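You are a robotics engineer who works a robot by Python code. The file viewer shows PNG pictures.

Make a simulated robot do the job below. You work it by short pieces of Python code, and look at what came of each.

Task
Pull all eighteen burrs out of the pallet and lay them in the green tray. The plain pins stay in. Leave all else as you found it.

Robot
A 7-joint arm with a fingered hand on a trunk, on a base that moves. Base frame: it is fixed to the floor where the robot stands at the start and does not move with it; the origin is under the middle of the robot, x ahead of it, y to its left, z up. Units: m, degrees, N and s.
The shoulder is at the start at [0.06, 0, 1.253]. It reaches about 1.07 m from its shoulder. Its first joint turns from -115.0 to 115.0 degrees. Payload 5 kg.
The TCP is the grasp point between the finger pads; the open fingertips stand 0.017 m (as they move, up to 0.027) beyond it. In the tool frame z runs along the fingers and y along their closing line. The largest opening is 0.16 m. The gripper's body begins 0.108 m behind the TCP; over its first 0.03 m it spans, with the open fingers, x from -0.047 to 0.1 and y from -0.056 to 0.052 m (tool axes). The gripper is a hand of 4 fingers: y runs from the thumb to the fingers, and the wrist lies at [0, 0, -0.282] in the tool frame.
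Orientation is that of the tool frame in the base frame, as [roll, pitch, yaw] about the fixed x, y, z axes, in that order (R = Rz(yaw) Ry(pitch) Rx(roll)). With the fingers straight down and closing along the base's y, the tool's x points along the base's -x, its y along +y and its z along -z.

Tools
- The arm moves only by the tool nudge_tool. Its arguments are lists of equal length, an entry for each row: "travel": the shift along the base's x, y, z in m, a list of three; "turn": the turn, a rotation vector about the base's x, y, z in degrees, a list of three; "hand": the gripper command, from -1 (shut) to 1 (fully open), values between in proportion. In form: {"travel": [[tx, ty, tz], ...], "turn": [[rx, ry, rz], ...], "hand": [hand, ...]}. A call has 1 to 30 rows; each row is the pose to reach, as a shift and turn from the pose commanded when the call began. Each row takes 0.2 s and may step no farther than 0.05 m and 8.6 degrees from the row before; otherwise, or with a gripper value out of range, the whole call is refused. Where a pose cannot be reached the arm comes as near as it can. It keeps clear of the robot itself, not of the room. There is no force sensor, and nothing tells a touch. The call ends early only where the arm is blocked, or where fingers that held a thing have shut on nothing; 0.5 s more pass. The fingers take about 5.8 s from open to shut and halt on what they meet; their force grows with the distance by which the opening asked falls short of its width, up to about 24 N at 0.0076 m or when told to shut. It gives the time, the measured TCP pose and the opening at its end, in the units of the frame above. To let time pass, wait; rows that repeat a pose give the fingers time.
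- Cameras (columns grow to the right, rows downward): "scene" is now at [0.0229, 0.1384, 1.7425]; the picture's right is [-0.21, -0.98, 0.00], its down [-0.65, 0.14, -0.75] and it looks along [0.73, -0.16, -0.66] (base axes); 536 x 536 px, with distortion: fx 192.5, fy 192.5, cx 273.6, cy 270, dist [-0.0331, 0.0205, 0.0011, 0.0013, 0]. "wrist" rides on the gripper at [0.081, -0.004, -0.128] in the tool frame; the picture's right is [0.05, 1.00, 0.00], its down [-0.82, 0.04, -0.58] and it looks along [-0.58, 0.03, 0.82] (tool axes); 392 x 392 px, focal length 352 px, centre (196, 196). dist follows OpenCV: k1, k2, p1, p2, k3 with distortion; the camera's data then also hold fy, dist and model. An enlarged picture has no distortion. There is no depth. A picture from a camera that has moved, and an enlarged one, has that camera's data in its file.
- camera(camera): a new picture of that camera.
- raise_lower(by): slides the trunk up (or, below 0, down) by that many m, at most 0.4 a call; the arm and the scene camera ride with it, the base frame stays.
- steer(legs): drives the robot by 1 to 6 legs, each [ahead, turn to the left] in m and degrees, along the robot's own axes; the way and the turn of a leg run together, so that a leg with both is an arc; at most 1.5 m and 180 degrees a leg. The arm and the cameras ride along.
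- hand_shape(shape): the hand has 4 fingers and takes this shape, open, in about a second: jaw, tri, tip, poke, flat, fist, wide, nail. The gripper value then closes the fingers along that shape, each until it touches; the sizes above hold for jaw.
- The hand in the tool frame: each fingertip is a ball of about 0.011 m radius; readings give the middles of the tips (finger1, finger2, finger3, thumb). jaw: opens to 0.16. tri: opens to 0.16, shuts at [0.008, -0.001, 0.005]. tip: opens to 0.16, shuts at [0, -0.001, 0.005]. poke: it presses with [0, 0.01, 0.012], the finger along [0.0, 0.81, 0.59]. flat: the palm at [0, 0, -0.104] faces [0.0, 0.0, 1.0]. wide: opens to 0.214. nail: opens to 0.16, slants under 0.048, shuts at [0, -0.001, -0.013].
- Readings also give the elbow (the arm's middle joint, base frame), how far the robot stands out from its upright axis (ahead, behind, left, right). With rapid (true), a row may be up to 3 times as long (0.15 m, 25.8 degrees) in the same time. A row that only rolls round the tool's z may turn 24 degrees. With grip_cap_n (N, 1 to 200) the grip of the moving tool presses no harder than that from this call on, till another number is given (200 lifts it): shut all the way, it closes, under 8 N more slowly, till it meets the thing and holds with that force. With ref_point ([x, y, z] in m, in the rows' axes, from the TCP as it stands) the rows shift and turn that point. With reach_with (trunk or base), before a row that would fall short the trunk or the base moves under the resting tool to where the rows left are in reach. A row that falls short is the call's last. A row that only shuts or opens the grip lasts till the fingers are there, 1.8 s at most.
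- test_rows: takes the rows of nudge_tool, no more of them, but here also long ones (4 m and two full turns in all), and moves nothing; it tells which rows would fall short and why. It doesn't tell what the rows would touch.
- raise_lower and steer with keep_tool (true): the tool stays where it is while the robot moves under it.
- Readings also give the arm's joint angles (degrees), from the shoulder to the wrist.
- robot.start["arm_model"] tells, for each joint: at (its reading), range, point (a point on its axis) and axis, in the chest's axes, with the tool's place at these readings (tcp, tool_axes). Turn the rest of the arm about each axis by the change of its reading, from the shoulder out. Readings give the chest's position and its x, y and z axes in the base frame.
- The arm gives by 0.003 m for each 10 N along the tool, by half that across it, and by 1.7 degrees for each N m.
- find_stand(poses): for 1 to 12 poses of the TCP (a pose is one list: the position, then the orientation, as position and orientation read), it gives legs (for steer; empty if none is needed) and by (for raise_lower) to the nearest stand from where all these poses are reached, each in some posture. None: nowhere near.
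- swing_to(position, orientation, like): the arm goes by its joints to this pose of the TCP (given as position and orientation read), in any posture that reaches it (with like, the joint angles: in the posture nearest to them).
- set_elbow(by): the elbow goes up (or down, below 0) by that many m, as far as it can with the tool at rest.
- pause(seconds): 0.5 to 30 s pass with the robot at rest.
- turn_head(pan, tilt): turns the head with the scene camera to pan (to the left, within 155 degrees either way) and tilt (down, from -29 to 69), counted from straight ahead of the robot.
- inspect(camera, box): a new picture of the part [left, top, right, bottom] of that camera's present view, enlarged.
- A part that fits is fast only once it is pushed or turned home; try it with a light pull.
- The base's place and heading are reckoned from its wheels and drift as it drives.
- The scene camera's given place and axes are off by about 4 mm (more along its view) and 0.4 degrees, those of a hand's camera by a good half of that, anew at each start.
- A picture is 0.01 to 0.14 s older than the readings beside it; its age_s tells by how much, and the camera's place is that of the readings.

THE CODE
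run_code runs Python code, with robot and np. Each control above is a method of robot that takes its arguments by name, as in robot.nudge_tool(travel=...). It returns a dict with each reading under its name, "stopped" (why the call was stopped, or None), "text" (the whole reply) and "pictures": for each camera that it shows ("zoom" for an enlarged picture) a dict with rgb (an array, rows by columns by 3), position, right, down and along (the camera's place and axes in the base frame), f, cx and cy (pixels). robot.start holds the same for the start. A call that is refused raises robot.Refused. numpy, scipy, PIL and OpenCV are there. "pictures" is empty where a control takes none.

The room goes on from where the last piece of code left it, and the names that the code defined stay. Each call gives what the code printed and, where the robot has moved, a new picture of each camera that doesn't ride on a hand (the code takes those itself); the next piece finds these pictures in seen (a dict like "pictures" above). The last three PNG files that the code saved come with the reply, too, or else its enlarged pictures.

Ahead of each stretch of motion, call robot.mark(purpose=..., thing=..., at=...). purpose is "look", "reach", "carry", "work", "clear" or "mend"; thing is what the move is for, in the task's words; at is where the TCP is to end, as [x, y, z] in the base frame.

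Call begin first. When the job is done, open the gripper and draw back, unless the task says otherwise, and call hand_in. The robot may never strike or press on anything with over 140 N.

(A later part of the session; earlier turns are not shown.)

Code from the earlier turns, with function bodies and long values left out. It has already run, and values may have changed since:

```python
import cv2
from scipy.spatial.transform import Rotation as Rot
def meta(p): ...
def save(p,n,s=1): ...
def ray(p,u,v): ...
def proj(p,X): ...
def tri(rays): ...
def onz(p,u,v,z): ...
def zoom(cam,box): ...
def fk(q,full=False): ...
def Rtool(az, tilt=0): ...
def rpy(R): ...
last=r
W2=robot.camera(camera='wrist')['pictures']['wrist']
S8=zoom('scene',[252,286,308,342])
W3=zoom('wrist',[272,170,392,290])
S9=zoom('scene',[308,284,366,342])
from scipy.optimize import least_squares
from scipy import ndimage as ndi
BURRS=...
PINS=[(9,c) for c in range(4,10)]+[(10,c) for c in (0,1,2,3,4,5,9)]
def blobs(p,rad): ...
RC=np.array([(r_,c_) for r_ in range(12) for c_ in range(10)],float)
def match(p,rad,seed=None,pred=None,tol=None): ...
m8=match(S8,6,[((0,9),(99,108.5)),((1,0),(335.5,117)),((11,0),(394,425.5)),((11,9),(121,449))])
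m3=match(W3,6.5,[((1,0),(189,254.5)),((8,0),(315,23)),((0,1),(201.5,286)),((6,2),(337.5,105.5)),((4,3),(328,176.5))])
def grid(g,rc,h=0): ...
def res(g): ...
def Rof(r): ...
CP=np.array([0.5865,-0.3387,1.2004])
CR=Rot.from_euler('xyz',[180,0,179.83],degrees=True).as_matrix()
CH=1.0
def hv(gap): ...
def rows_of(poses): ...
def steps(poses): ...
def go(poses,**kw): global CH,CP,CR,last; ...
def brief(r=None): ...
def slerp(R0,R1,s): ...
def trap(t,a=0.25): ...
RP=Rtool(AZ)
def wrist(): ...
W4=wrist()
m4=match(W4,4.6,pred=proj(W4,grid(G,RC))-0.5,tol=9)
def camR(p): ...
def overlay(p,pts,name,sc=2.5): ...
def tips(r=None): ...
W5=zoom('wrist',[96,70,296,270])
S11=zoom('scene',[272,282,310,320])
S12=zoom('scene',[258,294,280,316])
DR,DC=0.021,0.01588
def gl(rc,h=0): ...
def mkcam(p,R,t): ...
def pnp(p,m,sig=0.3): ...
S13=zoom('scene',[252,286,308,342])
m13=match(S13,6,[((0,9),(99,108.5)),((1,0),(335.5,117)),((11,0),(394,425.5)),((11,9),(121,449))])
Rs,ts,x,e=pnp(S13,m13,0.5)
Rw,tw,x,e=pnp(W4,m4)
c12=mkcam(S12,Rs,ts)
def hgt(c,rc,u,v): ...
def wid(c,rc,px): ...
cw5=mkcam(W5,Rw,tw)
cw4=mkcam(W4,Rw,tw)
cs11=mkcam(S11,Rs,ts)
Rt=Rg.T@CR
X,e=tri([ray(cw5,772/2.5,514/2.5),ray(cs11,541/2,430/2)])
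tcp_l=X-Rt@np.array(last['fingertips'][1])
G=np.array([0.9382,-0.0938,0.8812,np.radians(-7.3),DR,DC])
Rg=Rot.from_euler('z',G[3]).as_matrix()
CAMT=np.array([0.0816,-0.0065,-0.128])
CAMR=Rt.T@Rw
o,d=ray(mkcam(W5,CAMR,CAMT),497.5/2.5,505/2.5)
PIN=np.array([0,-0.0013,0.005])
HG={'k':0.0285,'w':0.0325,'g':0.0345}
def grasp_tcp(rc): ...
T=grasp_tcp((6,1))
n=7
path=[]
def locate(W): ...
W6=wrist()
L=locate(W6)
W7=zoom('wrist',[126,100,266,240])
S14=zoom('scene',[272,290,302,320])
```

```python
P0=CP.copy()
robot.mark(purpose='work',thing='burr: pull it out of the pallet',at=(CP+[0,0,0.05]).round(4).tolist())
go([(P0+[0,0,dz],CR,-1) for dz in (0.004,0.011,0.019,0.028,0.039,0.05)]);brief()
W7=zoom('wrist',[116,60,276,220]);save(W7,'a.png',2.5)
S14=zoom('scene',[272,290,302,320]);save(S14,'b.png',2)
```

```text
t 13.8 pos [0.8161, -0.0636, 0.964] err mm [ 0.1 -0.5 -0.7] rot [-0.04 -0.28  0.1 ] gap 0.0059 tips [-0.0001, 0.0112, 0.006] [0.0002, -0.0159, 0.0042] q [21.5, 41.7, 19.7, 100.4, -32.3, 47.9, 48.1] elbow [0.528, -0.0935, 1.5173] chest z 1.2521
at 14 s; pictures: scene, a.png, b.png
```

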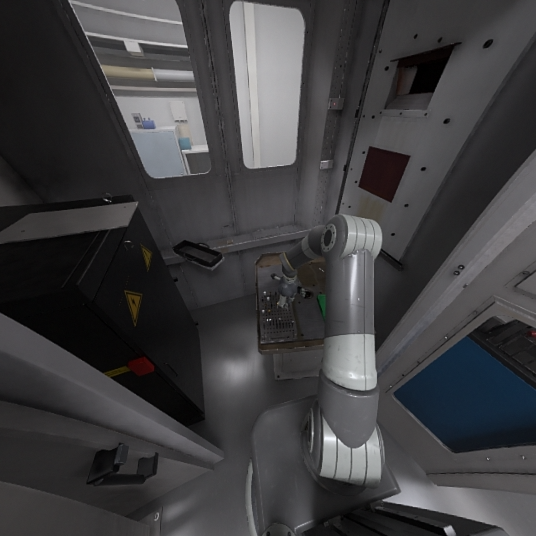

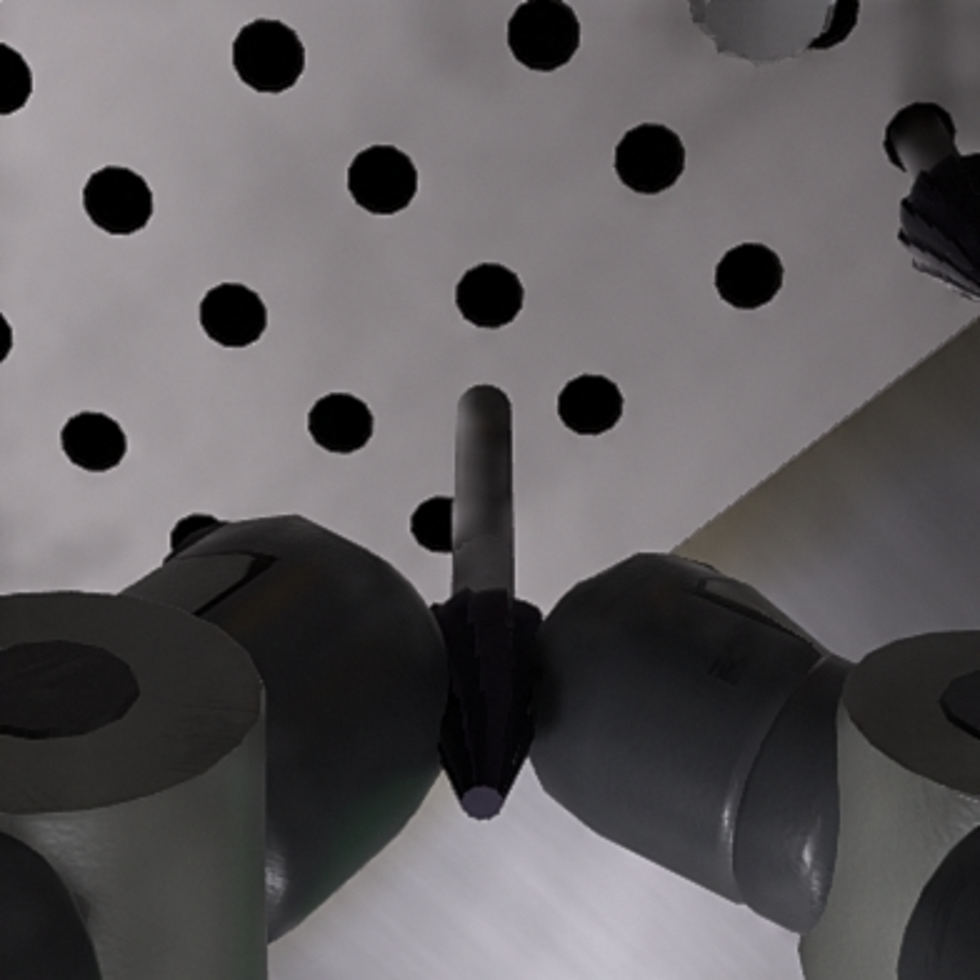

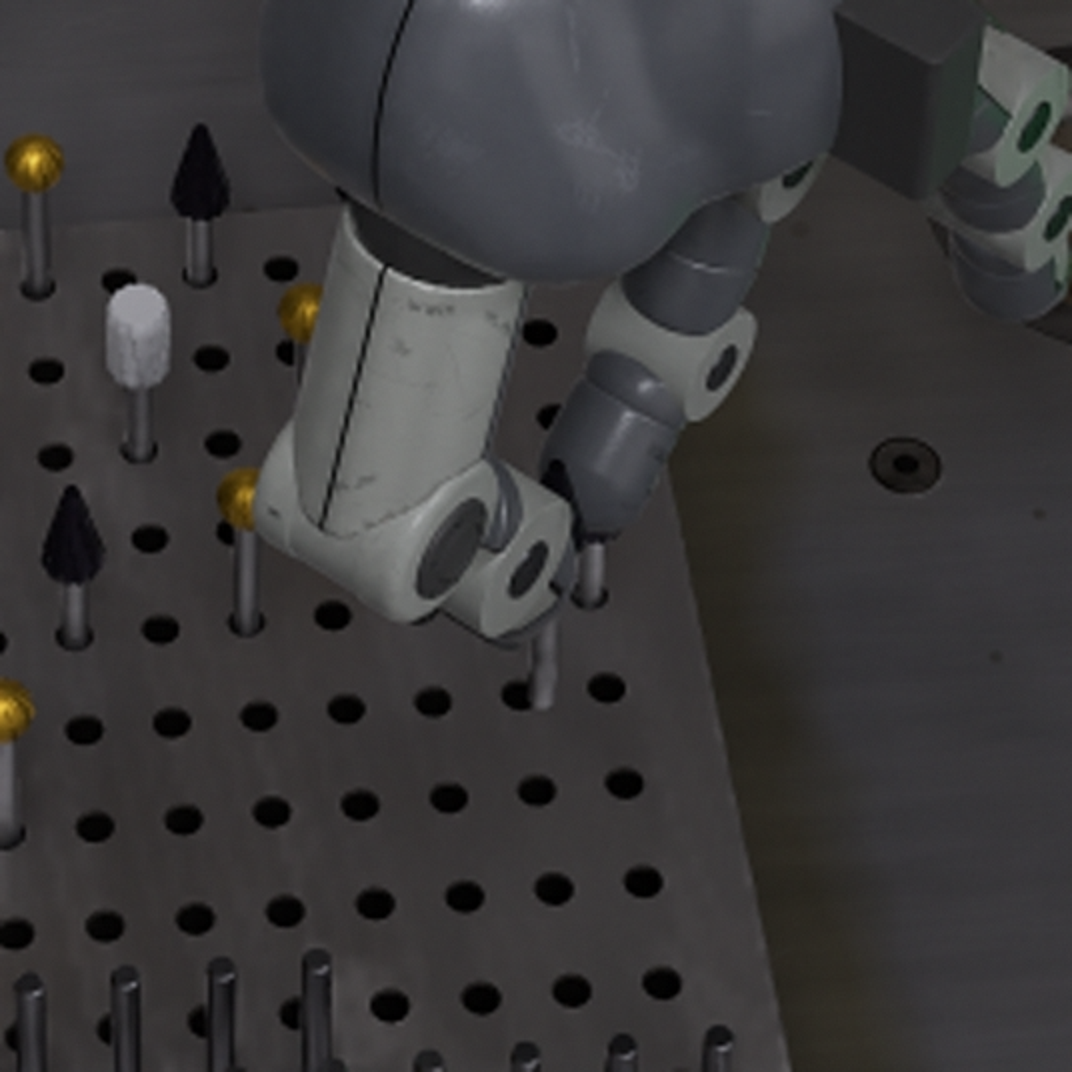

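```python
def wcam(p,Rt_): return mkcam(p,Rg@Rt_[0],G[:3]+Rg@Rt_[1])
def hcam(p): return mkcam(p,CR@CAMR,CP+CR@CAMT)
SC=(Rs,ts)
X,e=tri([ray(wcam(S14,SC),541/2,699/2),ray(hcam(W7),484/2.5,410/2.5)]);print('end',X,e,CR.T@(X-CP))
X,e=tri([ray(wcam(S14,SC),558/2,463/2),ray(hcam(W7),482/2.5,801/2.5)]);print('top',X,e,CR.T@(X-CP))
print(hgt(mkcam(S14,Rs,ts),(6,1),541/2,699/2))
w3=pnp(W3,m3,0.2);print(w3[2:]);s8=pnp(S8,m8,0.5);print(s8[2:])
cS9=wcam(S9,s8);cS8=wcam(S8,s8);cW2=wcam(W2,w3);cW3=wcam(W3,w3);cW4=wcam(W4,(Rw,tw));cW6=wcam(W6,L[4])
TR={}
for k,(a,b) in {'tr_fl':((172,213),(450,466)),'tr_fr':((604,183),(283,445)),'tr_nl':((382,824),(521,219)),'tr_nr':((879,779),(313,186)),'screw':((488,888),(471,191)),'screw2':((230,159),(396,479)),'scr3':((102,29),(412,531))}.items():
    X,e=tri([ray(cS9,a[0]/2,a[1]/2),ray(cW2,b[0]/2,b[1]/2)]);TR[k]=X;print(k,X.round(4),np.round(e,4),(Rg.T@(X-G[:3])).round(4))
print(tri([ray(cS8,903/2,317/2),ray(cW3,90/2,354/2),ray(cW4,914/2.5,177/2.5)]))
print(tri([ray(cS8,962/2,939/2),ray(cW2,697/2,233/2),ray(cW6,364/2.5,652/2.5)]))
print('nl rim',tri([ray(cS9,382/2,824/2),ray(cW2,521/2,219/2),ray(cW4,622/2.5,712/2.5),ray(cW6,642/2.5,908/2.5)]))
print('nr rim',tri([ray(cS9,879/2,779/2),ray(cW2,313/2,186/2),ray(cW4,792/2.5,857/2.5)]))
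print('nl bottom',tri([ray(cS9,370/2,877/2),ray(cW4,613/2.5,667/2.5),ray(cW6,632/2.5,842/2.5)]))
for z in (0.845,0.848,0.851,0.855): print(z,Rg.T@(onz(cS9,380/2,250/2,z)-G[:3]),Rg.T@(onz(cS9,380/2,196/2,0.875)-G[:3]))
```

```text
end [ 0.81450215 -0.06141323  0.90847719] [np.float64(0.00019142418915094698), np.float64(0.00019142418915091148)] [-0.00020067 -0.00224544  0.05622281]
top [ 0.81480688 -0.06151876  0.97289091] [np.float64(0.0004988372107632823), np.float64(0.0004988372107632845)] [-2.40891370e-05 -1.97559281e-03 -8.19091456e-03]
(np.float64(26.2), np.float64(0.2))
(array([ 0.0009275 , -0.00083036, -0.00214831, -0.00120035,  0.00134322,
        0.00274234]), np.float64(0.14364837514689013))
(array([ 0.00037142,  0.001326  ,  0.00137413,  0.00599978, -0.00233387,
       -0.00270701]), np.float64(0.10226278665114587))
tr_fl [ 0.9027 -0.2742  0.8722] [0.0016 0.0016] [-0.0123 -0.1834 -0.009 ]
tr_fr [ 0.8828 -0.4154  0.8749] [0.0003 0.0003] [-0.0141 -0.326  -0.0063]
tr_nl [ 0.682  -0.2469  0.8699] [0.0021 0.0021] [-0.2346 -0.1844 -0.0113]
tr_nr [ 0.6645 -0.3875  0.872 ] [0.0009 0.0009] [-0.2342 -0.3261 -0.0092]
screw [ 0.6728 -0.2797  0.842 ] [0.0008 0.0008] [-0.2397 -0.2181 -0.0392]
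screw2 [ 0.9466 -0.3179  0.8413] [0.0006 0.0006] [ 0.0368 -0.2212 -0.0399]
scr3 [ 1.0148 -0.2985  0.8406] [0.0006 0.0006] [ 0.102  -0.1933 -0.0406]
(array([ 0.90081729, -0.1628078 ,  0.84133491]), [np.float64(0.00043131476676664434), np.float64(0.0001952236472645731), np.float64(0.0006122166054101726)])
(array([ 0.69528851, -0.11180598,  0.84144004]), [np.float64(0.0005956642144360833), np.float64(0.0006071414705556806), np.float64(0.00013747640401673306)])
nl rim (array([ 0.68271624, -0.2475745 ,  0.86981384]), [np.float64(0.001751614059960481), np.float64(0.002686088775776639), np.float64(0.0009267311523930734), np.float64(0.0009514157595156026)])
nr rim (array([ 0.66506141, -0.38798338,  0.8715089 ]), [np.float64(0.0006795006052560675), np.float64(0.001225210428155919), np.float64(0.0008604559916610633)])
nl bottom (array([ 0.68315333, -0.2475042 ,  0.84411504]), [np.float64(0.00021016526206254279), np.float64(0.0007088962373503869), np.float64(0.0005271268378631056)])
0.845 [-0.00987722 -0.25818504 -0.0362    ] [-0.01200378 -0.25188296 -0.0062    ]
0.848 [-0.01231411 -0.25685469 -0.0332    ] [-0.01200378 -0.25188296 -0.0062    ]
0.851 [-0.01475099 -0.25552434 -0.0302    ] [-0.01200378 -0.25188296 -0.0062    ]
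0.855 [-0.01800018 -0.25375054 -0.0262    ] [-0.01200378 -0.25188296 -0.0062    ]
at 14 s; pictures: none, as the robot has not moved
```

```python
for k,a,b in (('tmid',(-8,556),(330,557)),('fmid',(992,616),(710,152))):
    def f(x): return np.concatenate([proj(cw4,x[:3]+Rt[:,0]*x[3])-np.array(a)/2.5,proj(cs11,x[:3]-Rt[:,0]*x[3])-np.array(b)/2])
    s=least_squares(f,[*tcp_l,0.012],x_scale=1e-3);print(k,(Rt.T@(s.x[:3]-tcp_l)).round(4),s.x[3])
def cylpts(c,r_,hw):
    an=np.linspace(0,2*np.pi,14,endpoint=False)
    return [(c[0]+x,c[1]+r_*np.cos(t),c[2]+r_*np.sin(t),0) for t in an for x in (-hw,0,hw)]
def cap(a,b,r_,n=5): return [(*(np.array(a)+(np.array(b)-np.array(a))*t),r_) for t in np.linspace(0,1,n)]
def hand_model(g,shut=False):
    ft=np.array([0,g/2+0.0093,0.0055]);fd=ft+[0,0.0166,-0.0208];fm=np.array([0,0.048+g*0.3,-0.047])
    tt=np.array([0,-g/2-0.0125,0.0045]);td=tt+[0,-0.0125,-0.0238];tm=np.array([0,-0.054-g*0.3,-0.041])
    M={'finger':cap(ft,fd,0.011)+cylpts(fd,0.0105,0.0125)+cap(fd,fm,0.0115)+cylpts(fm,0.0125,0.0135),
       'thumb':cap(tt,td,0.0125)+cylpts(td,0.013,0.0138)+cap(td,tm,0.0135)+cylpts(tm,0.016,0.016)+cap(tm,(0,-0.04,-0.11),0.015)}
    ex=[]
    for x in (-0.0305,0.0305):
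        for tp in ([(x,0.110,-0.004)] if shut else [(x,0.110,-0.004),(x,0.125,-0.015)]):
            ex+=cap(tp,(x,0.04,-0.105),0.0125,12)
    M['spare']=ex
    M['camera']=[(x,y,z,0) for x in (0.06,0.08,0.102) for y in (-0.028,-0.005,0.018) for z in (-0.108,-0.135,-0.165)]
    M['body']=[(x,y,z,0) for x in (-0.065,0,0.05) for y in (-0.056,-0.028,0,0.028,0.056) for z in (-0.108,-0.135,-0.167)]+cap((0,0,-0.18),(0,0,-0.29),0.055)
    return {k:np.array(v) for k,v in M.items()}
def sdbox(P,lo,hi):
    lo=np.array(lo);hi=np.array(hi);q=np.abs(P-(lo+hi)/2)-(hi-lo)/2
    return np.linalg.norm(np.maximum(q,0),axis=1)+np.minimum(q.max(1),0)
def sdcyl(P,c,r_,h):
    d=np.stack([np.linalg.norm(P[:,:2]-c[:2],axis=1)-r_,P[:,2]-h],1)
    return np.linalg.norm(np.maximum(d,0),axis=1)+np.minimum(d.max(1),0)
def env(P,left):
    P=(P-G[:3])@Rg;D={}
    D['pallet']=sdbox(P,(-0.26,-0.02,-0.05),(0.016,0.165,0));D['floor']=P[:,2]+0.037
    D['stud']=sdcyl(P,np.array([0.03,-0.04]),0.012,-0.022)
    D['rim']=np.min([sdbox(P,(-0.237,-0.186,-0.05),(-0.01,-0.181,-0.009)),sdbox(P,(-0.237,-0.329,-0.05),(-0.01,-0.324,-0.009)),sdbox(P,(-0.237,-0.329,-0.05),(-0.232,-0.181,-0.009)),sdbox(P,(-0.015,-0.329,-0.05),(-0.01,-0.181,-0.009))],0)
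    D['pins']=np.min([sdcyl(P,gl(rc),0.003,0.047) for rc in PINS],0)
    for rc in left:
        t=BURRS[rc]
        D[rc]=sdcyl(P,gl(rc),0.006,0.0425) if t=='w' else np.minimum(sdcyl(P,gl(rc),0.0025,0.036),np.linalg.norm(P-gl(rc,0.036),axis=1)-0.006) if t=='g' else np.min([sdcyl(P,gl(rc),r_,h) for r_,h in ((0.006,0.025),(0.005,0.03),(0.004,0.035),(0.003,0.039),(0.002,0.0425))],0)
    return D
def clear(p,R,M,left):
    out={}
    for k,S in M.items():
        D=env(p+S[:,:3]@R.T,left);kk=min(D,key=lambda j:(D[j]-S[:,3]).min());out[k]=(round(float((D[kk]-S[:,3]).min()*1e3),1),kk)
    return out
def clear_path(path,M,left,start=None):
    best={};prev=start or (CP,CR)
    for i,(p,R,_) in enumerate(path):
        for s in (0.33,0.67,1):
            c=clear(prev[0]+(p-prev[0])*s,slerp(prev[1],R,s),M,left)
            for k in c:
                if k not in best or c[k][0]<best[k][0]: best[k]=(*c[k],i)
        prev=(p,R)
    return best
YAW=np.degrees(G[3])
ORDER=sorted(BURRS,key=lambda rc:-8.87*rc[0]+14.39*rc[1])
PIN=np.array([0,-0.0021,0.005]);HG={'k':0.029,'w':0.034,'g':0.0355}
for i,rc in enumerate(ORDER[1:],1):
    row=[]
    for ang in (30,35,40,45):
        R=Rtool(YAW+90-ang,15);c=clear(grid(G,rc,HG[BURRS[rc]])-R@PIN,R,hand_model(0.024),ORDER[i+1:]);k=min(c,key=lambda j:c[j][0]);row.append((ang,k,*c[k]))
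    print(rc,BURRS[rc],row)
```

```text
tmid [ 0.0005 -0.0599 -0.0505] 0.014509239818284036
fmid [-0.1458  0.6432  0.6586] -0.4743965555197014
(4, 0) k [(30, 'thumb', 9.9, (4, 2)), (35, 'thumb', 8.0, (4, 2)), (40, 'thumb', 6.0, (4, 2)), (45, 'thumb', 4.1, (4, 2))]
(4, 2) w [(30, 'finger', -1.0, (2, 1)), (35, 'finger', 1.1, (2, 1)), (40, 'finger', 3.5, (2, 1)), (45, 'thumb', 4.1, (4, 4))]
(2, 1) w [(30, 'finger', 0.7, (0, 0)), (35, 'finger', 2.6, (0, 0)), (40, 'finger', 4.8, (0, 0)), (45, 'thumb', 4.1, (2, 3))]
(0, 0) g [(30, 'thumb', 11.6, (0, 2)), (35, 'thumb', 9.8, (0, 2)), (40, 'thumb', 7.9, (0, 2)), (45, 'thumb', 6.1, (0, 2))]
(4, 4) g [(30, 'finger', 1.4, (2, 3)), (35, 'finger', 3.2, (2, 3)), (40, 'finger', 5.2, (2, 3)), (45, 'thumb', 6.1, (4, 6))]
(2, 3) g [(30, 'finger', 3.2, (0, 2)), (35, 'finger', 5.2, (0, 2)), (40, 'thumb', 6.0, (2, 5)), (45, 'thumb', 4.1, (2, 5))]
(0, 2) k [(30, 'thumb', 10.3, (0, 4)), (35, 'thumb', 8.5, (0, 4)), (40, 'thumb', 6.6, (0, 4)), (45, 'thumb', 4.7, (0, 4))]
(6, 7) g [(30, 'finger', 3.2, (4, 6)), (35, 'finger', 5.2, (4, 6)), (40, 'thumb', 6.0, (6, 9)), (45, 'thumb', 4.1, (6, 9))]
(4, 6) k [(30, 'finger', -2.9, (2, 5)), (35, 'finger', -0.5, (2, 5)), (40, 'finger', -0.5, (2, 5)), (45, 'finger', 3.1, (2, 5))]
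(2, 5) w [(30, 'finger', 2.5, (0, 4)), (35, 'finger', 4.5, (0, 4)), (40, 'finger', 5.6, (0, 4)), (45, 'thumb', 4.1, (2, 7))]
(0, 4) k [(30, 'thumb', 10.6, (0, 6)), (35, 'thumb', 8.8, (0, 6)), (40, 'thumb', 6.9, (0, 6)), (45, 'thumb', 5.0, (0, 6))]
(6, 9) w [(30, 'finger', 0.7, (4, 8)), (35, 'finger', 2.6, (4, 8)), (40, 'finger', 4.8, (4, 8)), (45, 'finger', 6.9, (4, 8))]
(4, 8) g [(30, 'finger', -0.7, (2, 7)), (35, 'finger', 1.3, (2, 7)), (40, 'finger', 3.6, (2, 7)), (45, 'finger', 6.2, (2, 7))]
(2, 7) w [(30, 'finger', 0.7, (0, 6)), (35, 'finger', 2.6, (0, 6)), (40, 'finger', 4.8, (0, 6)), (45, 'thumb', 5.6, (2, 9))]
(0, 6) g [(30, 'thumb', 9.9, (0, 8)), (35, 'thumb', 8.0, (0, 8)), (40, 'thumb', 6.0, (0, 8)), (45, 'thumb', 4.1, (0, 8))]
(2, 9) k [(30, 'finger', -2.9, (0, 8)), (35, 'finger', -0.5, (0, 8)), (40, 'finger', -0.5, (0, 8)), (45, 'finger', 3.1, (0, 8))]
(0, 8) w [(30, 'thumb', 22.0, 'pallet'), (35, 'thumb', 22.0, 'pallet'), (40, 'thumb', 22.0, 'pallet'), (45, 'thumb', 22.0, 'pallet')]
at 14 s; pictures: none, as the robot has not moved
```

```python
def W_(a,b,z): 
    p=G[:3]+Rg@np.array([a,b,0]);p[2]=z;return p
def L_(p): 
    q=Rg.T@(np.array(p)-G[:3]);q[2]=p[2];return q
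FLOOR=0.8445
def Rlay(theta,roll=12): return Rot.from_rotvec(-Rg[:,1]*np.radians(roll)).as_matrix()@Rtool(YAW+90,-theta)
def lay_pose(a,b,end_t,theta,up=0.004):
    R=Rlay(theta);return W_(a,b,FLOOR+up)-R@end_t,R
def sm(t): t=float(np.clip(t,0,1));return t*t*(3-2*t)
def bez(ctrl,n=200):
    from math import comb
    k=len(ctrl)-1;t=np.linspace(0,1,n)[:,None]
    return sum(comb(k,i)*(1-t)**(k-i)*t**i*np.array(c) for i,c in enumerate(ctrl))
def along(C,s):
    d=np.r_[0,np.cumsum(np.linalg.norm(np.diff(C,axis=0),axis=1))];return np.array([np.interp(s*d[-1],d,C[:,j]) for j in range(3)])
def plen(C): return np.linalg.norm(np.diff(C,axis=0),axis=1).sum()
Z=np.array([0,0,1.])
def carry_path(T,R):
    p0=CP+CR@PIN;p1=T+R@PIN;h=p1-p0;h[2]=0;u=h/np.linalg.norm(h)
    C=bez([p0,p0+0.04*Z+0.03*u,p1+0.085*Z-0.02*u,p1]);n=int(np.clip(np.ceil(plen(C)/0.027),11,20));out=[]
    for i in range(1,n+1):
        s=sm(i/n)*0.6+trap(i/n,0.3)*0.4;Ri=slerp(CR,R,trap(i/n,0.25));out.append((along(C,s)-Ri@PIN,Ri,-1))
    return out
def with_burr(M,end_t):
    M=dict(M);M['burr']=np.array(cap(PIN,end_t-(end_t-PIN)/np.linalg.norm(end_t-PIN)*0.001,0.0025,8));return M
END=np.array([0,-0.0021,0.0565])
T,R=lay_pose(-0.034,-0.315,END,50);print(L_(T+R@PIN),R.round(2))
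path=carry_path(T,R);print(len(path),steps(path))
LEFT=ORDER[1:]
print(clear_path(path,with_burr(hand_model(0.006,True),END),LEFT));print(clear(T,R,hand_model(0.024),LEFT))
print(robot.test_rows(**rows_of(path))['text'])
```

```text
[-0.04088262 -0.27554871  0.88088017] [[ 0.24  0.97  0.04]
 [ 0.62 -0.12 -0.78]
 [-0.75  0.21 -0.63]]
13 (np.float64(0.03786333412275109), np.float64(6.528764695871145))
{'finger': (5.3, 'rim', 12), 'thumb': (21.7, 'floor', 12), 'spare': (30.3, 'floor', 12), 'camera': (25.9, 'floor', 12), 'body': (39.3, 'rim', 12), 'burr': (2.4, 'floor', 12)}
{'finger': (2.6, 'rim'), 'thumb': (19.8, 'floor'), 'spare': (30.3, 'floor'), 'camera': (25.9, 'floor'), 'body': (39.3, 'rim')}
every row is in reach
fingertips at the last pose, as now bent (base frame): [[0.964, -0.356, 0.879], [0.875, -0.365, 0.883], [0.949, -0.393, 0.924], [0.849, -0.36, 0.879]]
at 14 s; pictures: scene
```

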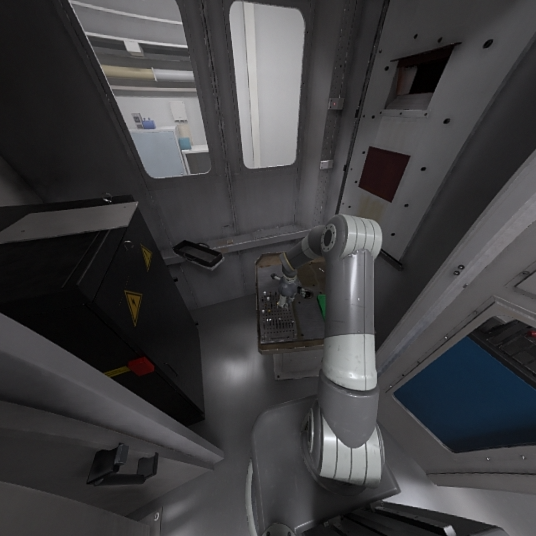

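```python
def lay_pose(a,b,end_t,theta,up=0.004,roll=12):
    R=Rlay(theta,roll);d=Rg.T@R@(end_t-PIN);R=Rot.from_euler('z',-np.arctan2(d[0],-d[1])).as_matrix()@R
    return W_(a,b,FLOOR+up)-R@end_t,R
T,R=lay_pose(-0.046,-0.314,END,50);print(L_(T+R@PIN))
path=carry_path(T,R)
c=clear_path(path,with_burr(hand_model(0.006,True),END),LEFT);print(c);print(clear(T,R,hand_model(0.022),LEFT))
assert min(v[0] for v in c.values())>2
robot.mark(purpose='carry',thing='burr to the green tray',at=T.round(4).tolist())
go(path);brief()
W8=wrist();save(W8,'a.png',2.5)
S15=zoom('scene',[260,255,370,365]);save(S15,'b.png',2)
```

```text
[-0.046      -0.27395285  0.88088017]
{'finger': (9.3, 'rim', 12), 'thumb': (21.7, 'floor', 12), 'spare': (30.3, 'floor', 12), 'camera': (25.9, 'floor', 12), 'body': (46.2, 'rim', 12), 'burr': (2.4, 'floor', 12)}
{'finger': (5.1, 'rim'), 'thumb': (20.0, 'floor'), 'spare': (30.3, 'floor'), 'camera': (25.9, 'floor'), 'body': (46.2, 'rim')}
t 16.9 pos [0.8593, -0.3558, 0.8848] err mm [-0.9  0.6  0.3] rot [-0.16 -0.13  0.14] gap 0.0059 tips [-0.0001, 0.0112, 0.006] [0.0002, -0.0159, 0.0042] q [6.2, 69.7, -9.7, 73.8, -74.4, 60.8, 40.6] elbow [0.6308, -0.0477, 1.3519] chest z 1.2523
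at 17 s; pictures: scene, a.png, b.png
```

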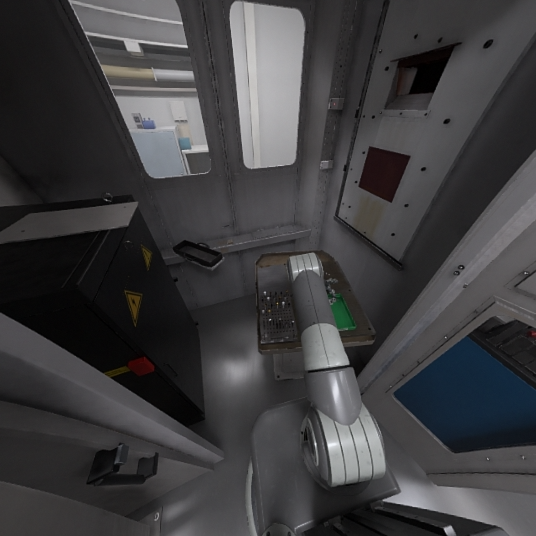

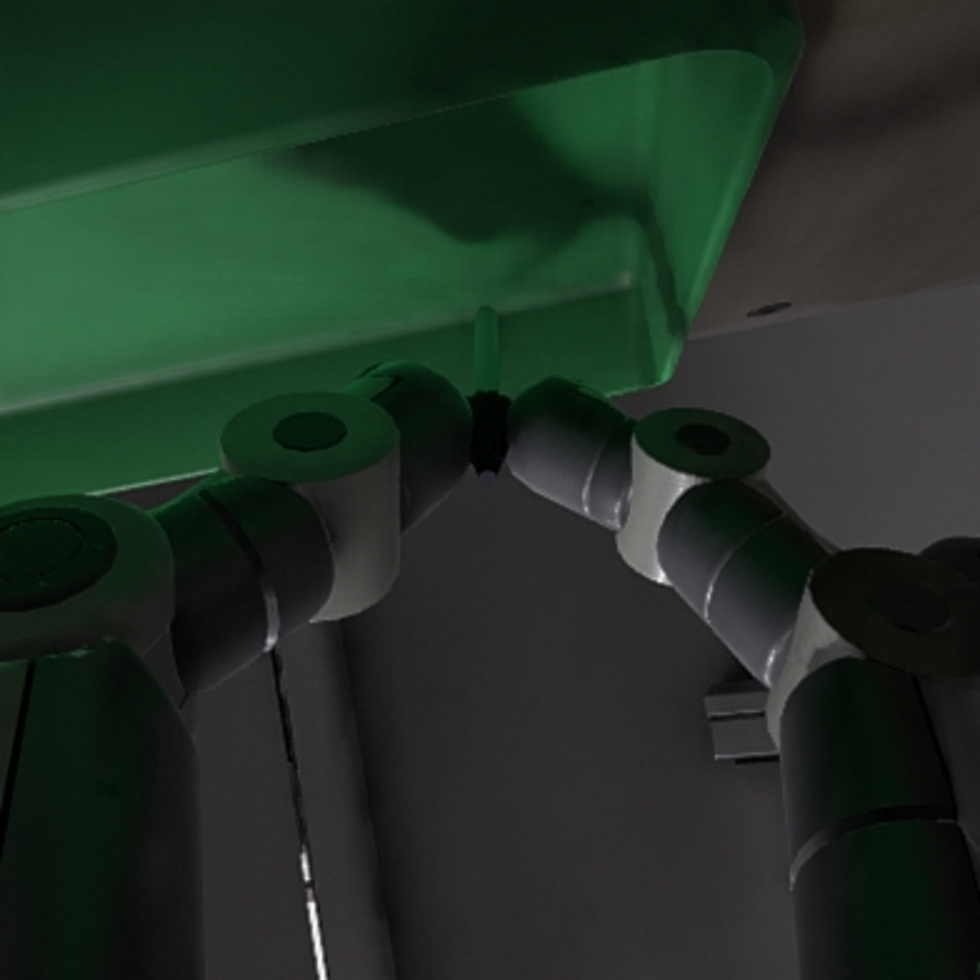

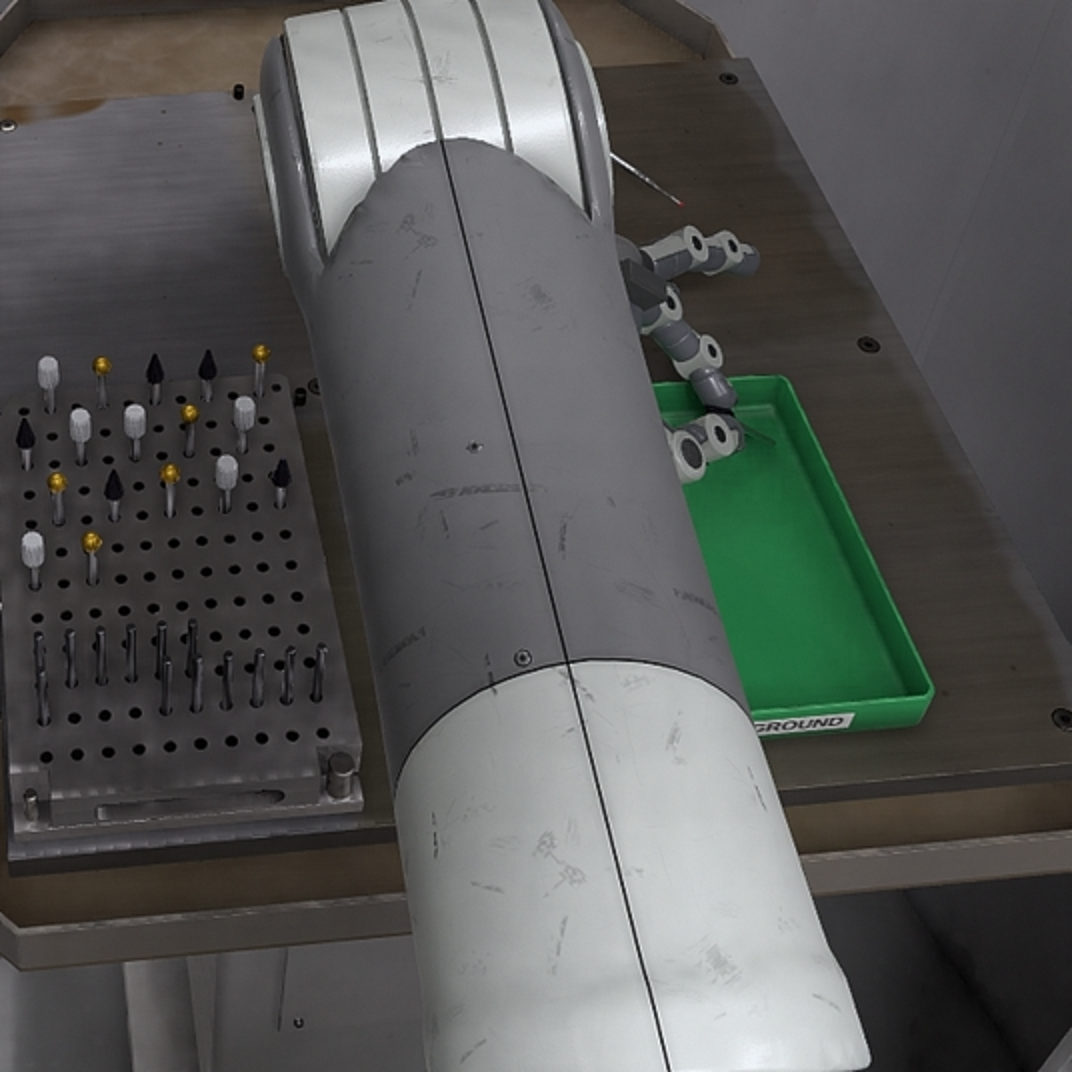

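```python
GAP=0.022
robot.mark(purpose='clear',thing='burr in the green tray',at=CP.round(4).tolist())
go([(CP.copy(),CR,hv(GAP))]);brief();print(last['fingertips'])
W8=wrist();save(W8,'a.png',2.5)
S15=zoom('scene',[308,284,366,342]);save(S15,'b.png',2)
```

```text
t 18.2 pos [0.8591, -0.3558, 0.8848] err mm [-1.1  0.6  0.3] rot [-0.16 -0.13  0.04] gap 0.0215 tips [0.0004, 0.0209, 0.0061] [-0.0006, -0.0228, 0.0038] q [6.2, 69.7, -9.7, 73.9, -74.4, 60.7, 40.7] elbow [0.6308, -0.0477, 1.3519] chest z 1.2523
[[0.0296, 0.1222, -0.0123], [0.0004, 0.0209, 0.0061], [-0.03, 0.1211, -0.0117], [-0.0006, -0.0228, 0.0038]]
at 18 s; pictures: scene, a.png, b.png
```

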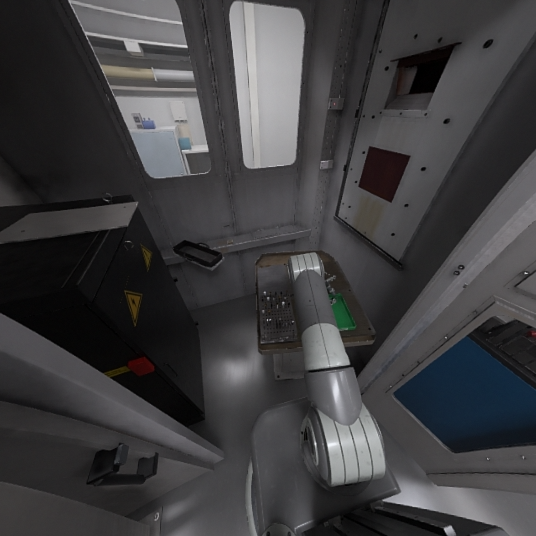

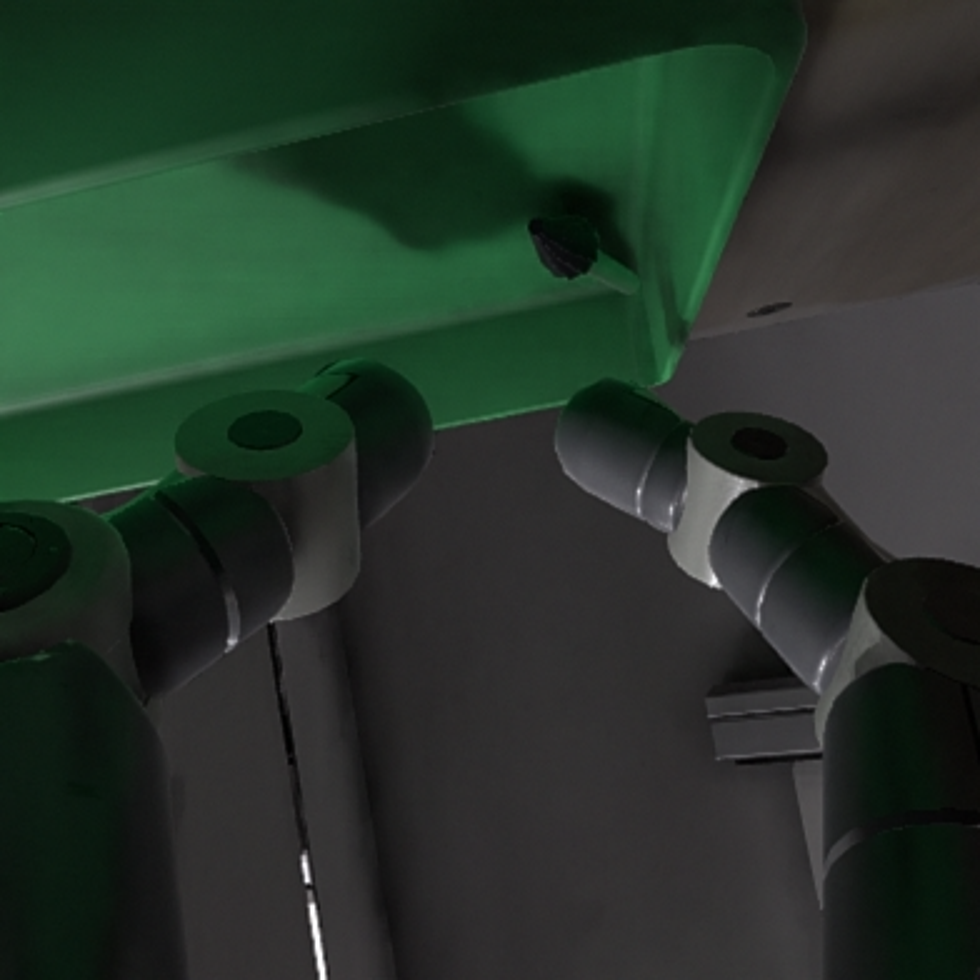

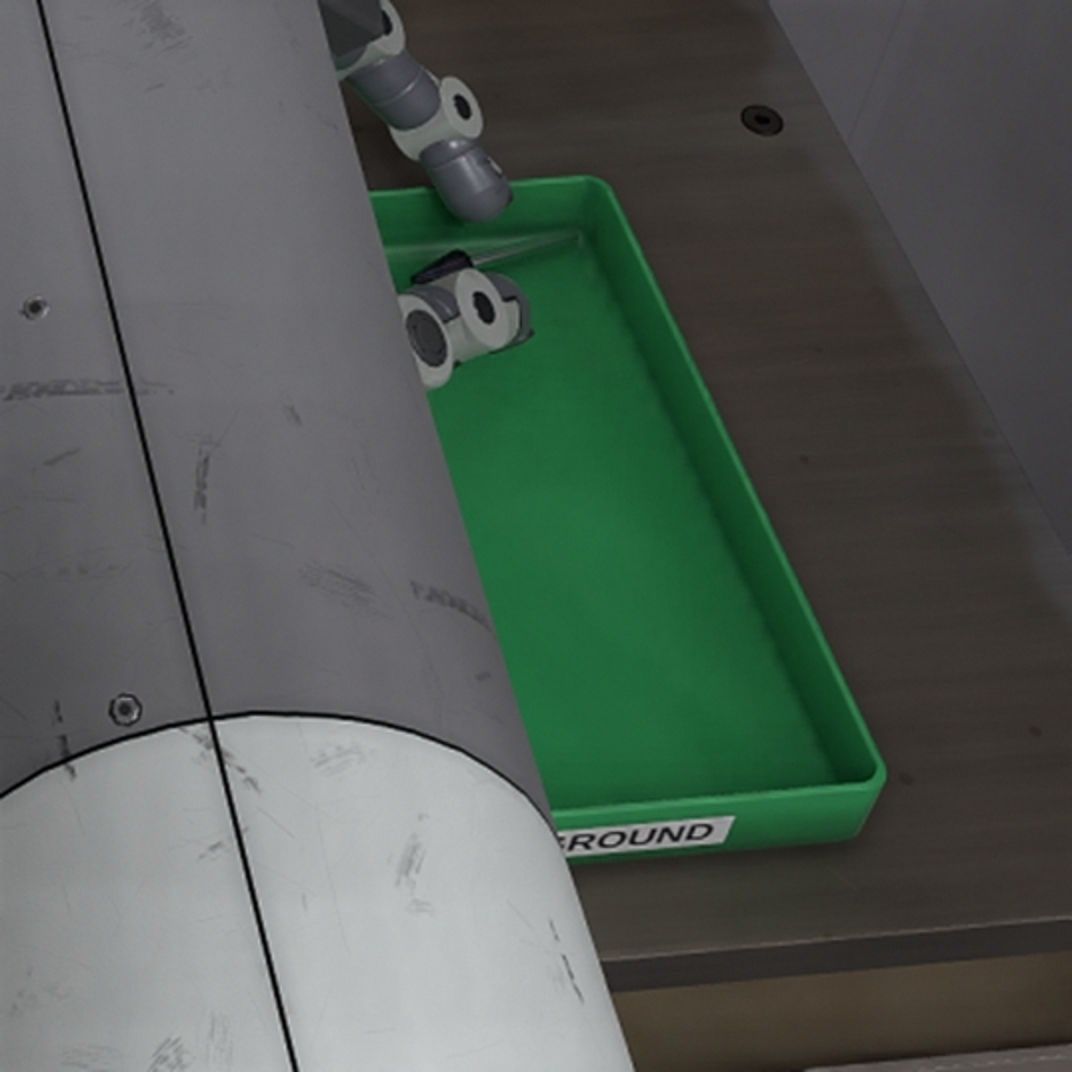

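```python
print('cone tip',L_(tri([ray(wcam(S15,SC),413/2,279/2),ray(hcam(W8),534/2.5,223/2.5)])[0]),'base',L_(tri([ray(wcam(S15,SC),463/2,267/2),ray(hcam(W8),570/2.5,247/2.5)])[0]))
def pick_pose(rc,left):
    best=None
    for ang in (35,38,41,43,45,48):
        R=Rtool(YAW+90-ang,15);p=grid(G,rc,HG[BURRS[rc]])-R@PIN+OFF
        c=min(v[0] for v in clear(p-OFF,R,hand_model(GAP),left).values())
        if best is None or min(c,7.5)>best[0]: best=(min(c,7.5),ang,p,R)
    return best
OFF=np.zeros(3)
def reach_path(T,R):
    p0=CP+CR@PIN;p1=T+R@PIN;h=p1-p0;h[2]=0;u=h/np.linalg.norm(h)
    top=p1+0.036*Z
    C=bez([p0,p0+0.085*Z+0.015*u,top+0.05*Z-0.03*u,top+0.035*Z,top]);Lc=plen(C);n=int(np.clip(np.ceil(Lc/0.029),12,22));out=[]
    v1=0.015*n/Lc
    for i in range(1,n+1):
        t=i/n;s=(3*t*t-2*t**3)+v1*(t**3-t*t)+0.15*(t**3-2*t*t+t)
        Ri=slerp(CR,R,trap(i/(n-0.5),0.22));out.append((along(C,s)-Ri@PIN,Ri,hv(GAP)))
    for dz in (0.023,0.012,0.004,0): out.append((T+dz*Z,R,hv(GAP)))
    return out
NAME={'k':'black cone','w':'white cylinder','g':'gold ball'}
def label(rc): return 'burr %d of 18 (%s)'%(ORDER.index(rc)+1,NAME[BURRS[rc]])
def locate(W):
    c=hcam(W);g=W['rgb'].astype(float).mean(2);g=ndi.gaussian_filter(g,0.6);RCs=[];UV=[]
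    an=np.linspace(0,2*np.pi,16,endpoint=False);ring=np.stack([np.cos(an),np.sin(an),0*an],1)
    for rc in RC:
        k=(int(rc[0]),int(rc[1]))
        if k in LEFT or k in PINS: continue
        X=grid(G,rc)
        if (X-c['position'])@c['along']<0.05: continue
        uv=proj(c,X)-0.5;el=proj(c,X+0.0031*ring);A0=cv2.contourArea(el.astype(np.float32));h=int(np.sqrt(A0/np.pi)*2.1)+1
        u,v=np.round(uv).astype(int)
        if u-h<0 or v-h<0 or u+h>=g.shape[1] or v+h>=g.shape[0]: continue
        w=g[v-h:v+h+1,u-h:u+h+1];hi=np.percentile(w,65);lo=w[h-1:h+2,h-1:h+2].mean()
        if lo>0.45*hi: continue
        lab,n=ndi.label(w<(hi+lo)/2);m=lab==lab[h,h]
        if lab[h,h]==0 or m[0].any() or m[-1].any() or m[:,0].any() or m[:,-1].any() or not 0.8<m.sum()/A0<1.25: continue
        ys,xs=np.nonzero(m);RCs.append(rc);UV.append((xs.mean()+u-h,ys.mean()+v-h))
    RCs=np.array(RCs);UV=np.array(UV)
    if len(RCs)<4: return None
    for it in range(4):
        R,t,x,e=pnp(c,(RCs,UV),0.2);er=np.linalg.norm(proj(mkcam(c,R,t),gl(RCs))-UV-0.5,axis=1)
        if er.max()<0.5 or len(RCs)<=4: break
        k=er<er.max();RCs=RCs[k];UV=UV[k]
    return t+R@CAMR.T@(PIN-CAMT),len(RCs),round(float(e),2),np.degrees(x[3:]).round(2),(R,t)
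def reach(rc):
    global WR
    others=[k for k in LEFT if k!=rc]
    c0,ang,T,R=pick_pose(rc,others);path=reach_path(T,R)
    c=clear_path(path,hand_model(GAP),LEFT);st=steps(path);k=min(c,key=lambda j:c[j][0])
    print(label(rc),rc,'angle',ang,'room',c0,'rows',len(path),np.round(st,3),'least',k,c[k])
    assert c[k][0]>2 and st[0]<0.05 and st[1]<8.6
    robot.mark(purpose='reach',thing=label(rc),at=T.round(4).tolist())
    r=go(path);assert not r['stopped']
    WR=wrist();L=locate(WR)
    if L is None: print('no grid seen');return None
    err=Rg@(L[0]-gl(rc,HG[BURRS[rc]]));print(' err base mm',(err*1e3).round(1),'tool',(CR.T@err*1e3).round(1),L[1:4],'q',r['joint angles']);return err
err=reach(ORDER[1]);brief();save(WR,'a.png',2.5)
def szoom(X,half=16):
    c=wcam(robot.start['pictures']['scene'],SC);u,v=proj(c,X);return zoom('scene',[int(u-half),int(v-half),int(u+half),int(v+half)])
save(szoom(CP),'b.png',2)
```

```text
cone tip [-0.03023033 -0.26133748  0.85058353] base [-0.02515566 -0.28019565  0.84899515]
burr 2 of 18 (black cone) (4, 0) angle 35 room 7.5 rows 16 [0.036 7.537] least thumb (3.5, (4, 0), 15)
 err base mm [ 0.5 -0.1  0.8] tool [ 0.4  0.4 -0.7] (25, 0.09, array([ 0.02,  0.23, -0.07])) q [35.8, 51.1, 28.6, 98.3, -25.3, 33.7, 29.8]
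t 21.7 pos [0.8562, -0.0873, 0.9166] err mm [ 0.6 -1.8  1.6] rot [ 0.27  0.15 -0.12] gap 0.0213 tips [0.0004, 0.0209, 0.0061] [-0.0006, -0.0228, 0.0038] q [35.8, 51.1, 28.6, 98.3, -25.3, 33.7, 29.8] elbow [0.5327, -0.1733, 1.4669] chest z 1.252
at 22 s; pictures: scene, a.png, b.png
```

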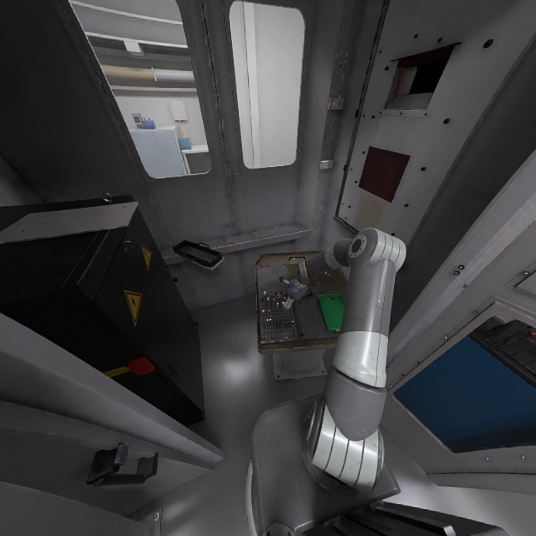

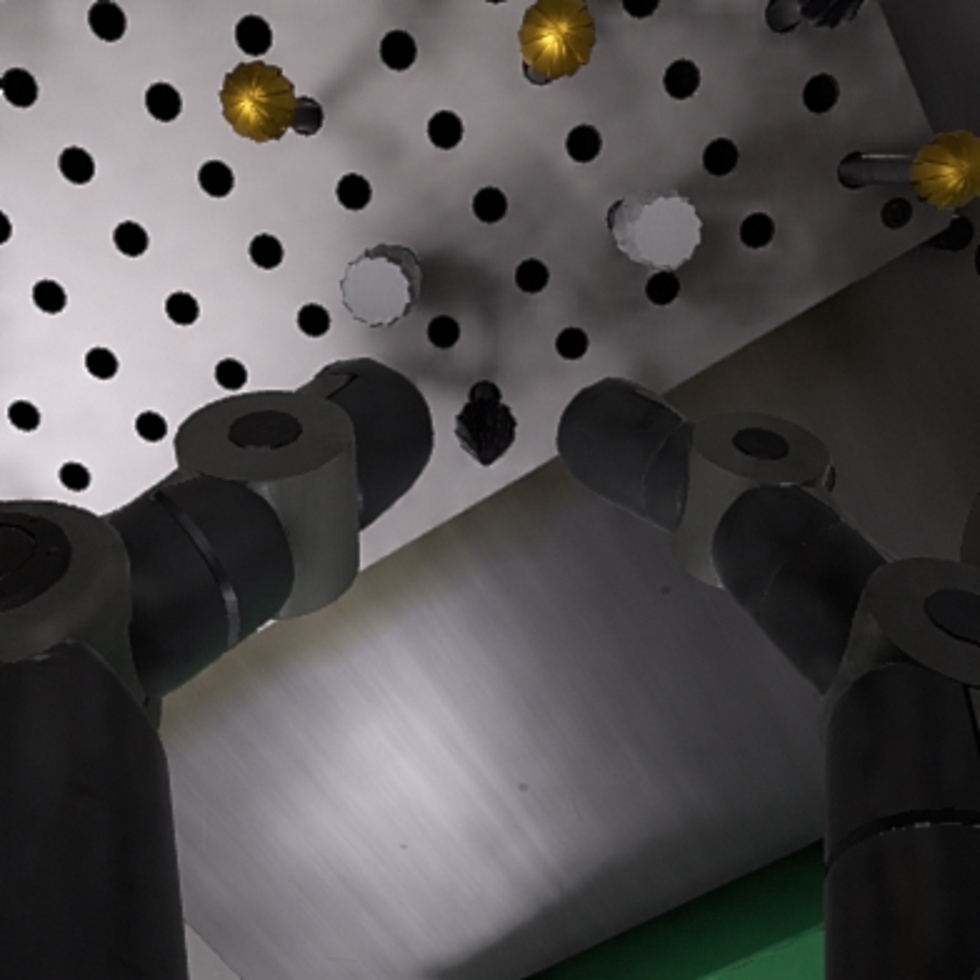

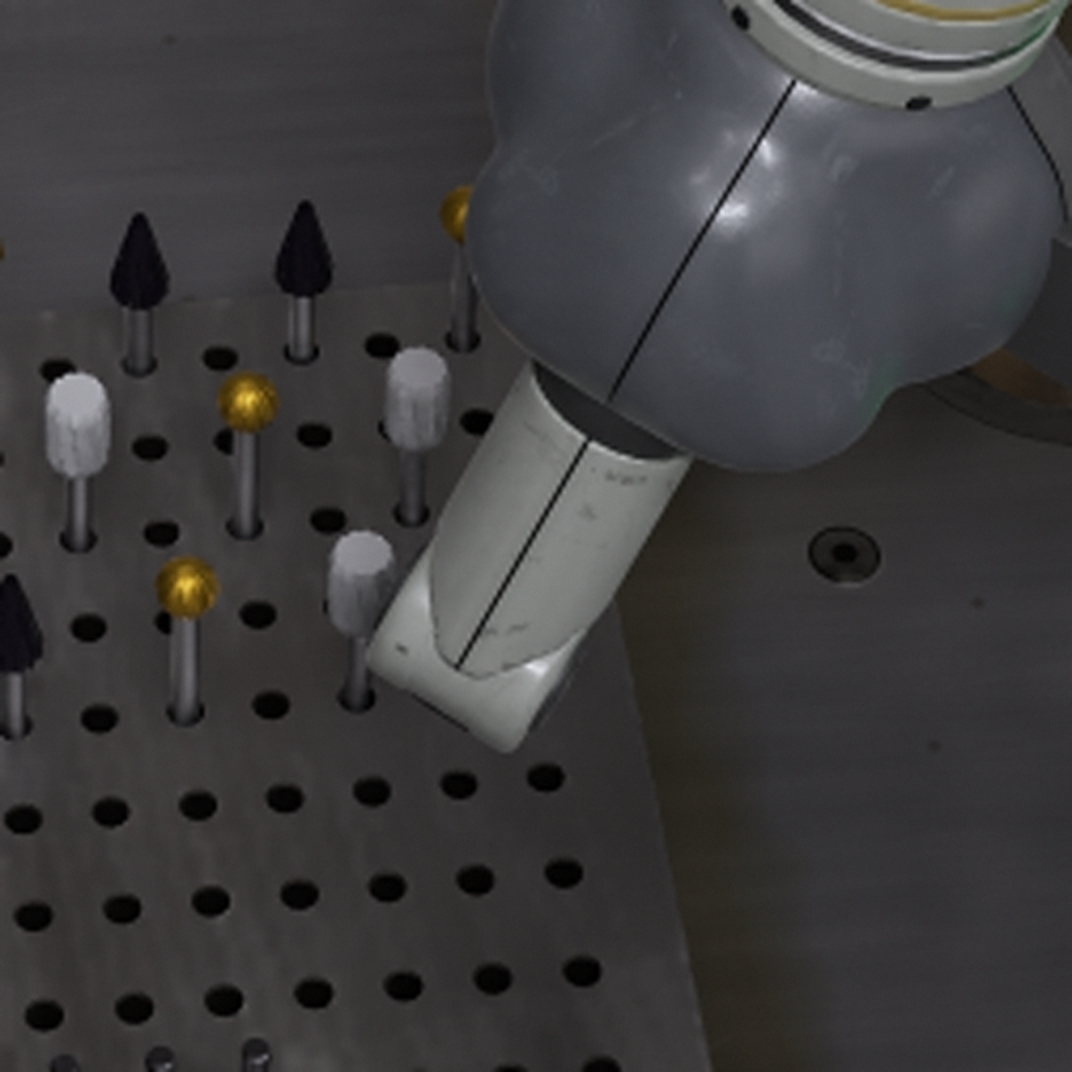

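```python
def pull(rc):
    global END,WP
    P0=CP.copy()
    robot.mark(purpose='work',thing=label(rc)+': pull it out of the pallet',at=(CP+0.04*Z).round(4).tolist())
    r=go([(P0+dz*Z,CR,-1) for dz in (0,0.004,0.011,0.02,0.03,0.04)],grip_cap_n=12)
    END=PIN+CR.T@(-Z*(HG[BURRS[rc]]+0.0235))
    WP=zoom('wrist',[126,90,266,230])
    print(' pulled: gap',r['finger_gap'],r['fingertips'][1],r['fingertips'][3],'t',r['t'])
    assert not r['stopped'] and r['finger_gap']>0.003
    LEFT.remove(rc)
pull(ORDER[1])
overlay(hcam(WP),[(CP+CR@END,0.0024)],'a.png');save(szoom(CP),'b.png',2)
```

```text
pulled: gap 0.0055 [0.0005, 0.0123, 0.0061] [0.0001, -0.0151, 0.0043] t 24.2
at 24 s; pictures: scene, a.png, b.png
```

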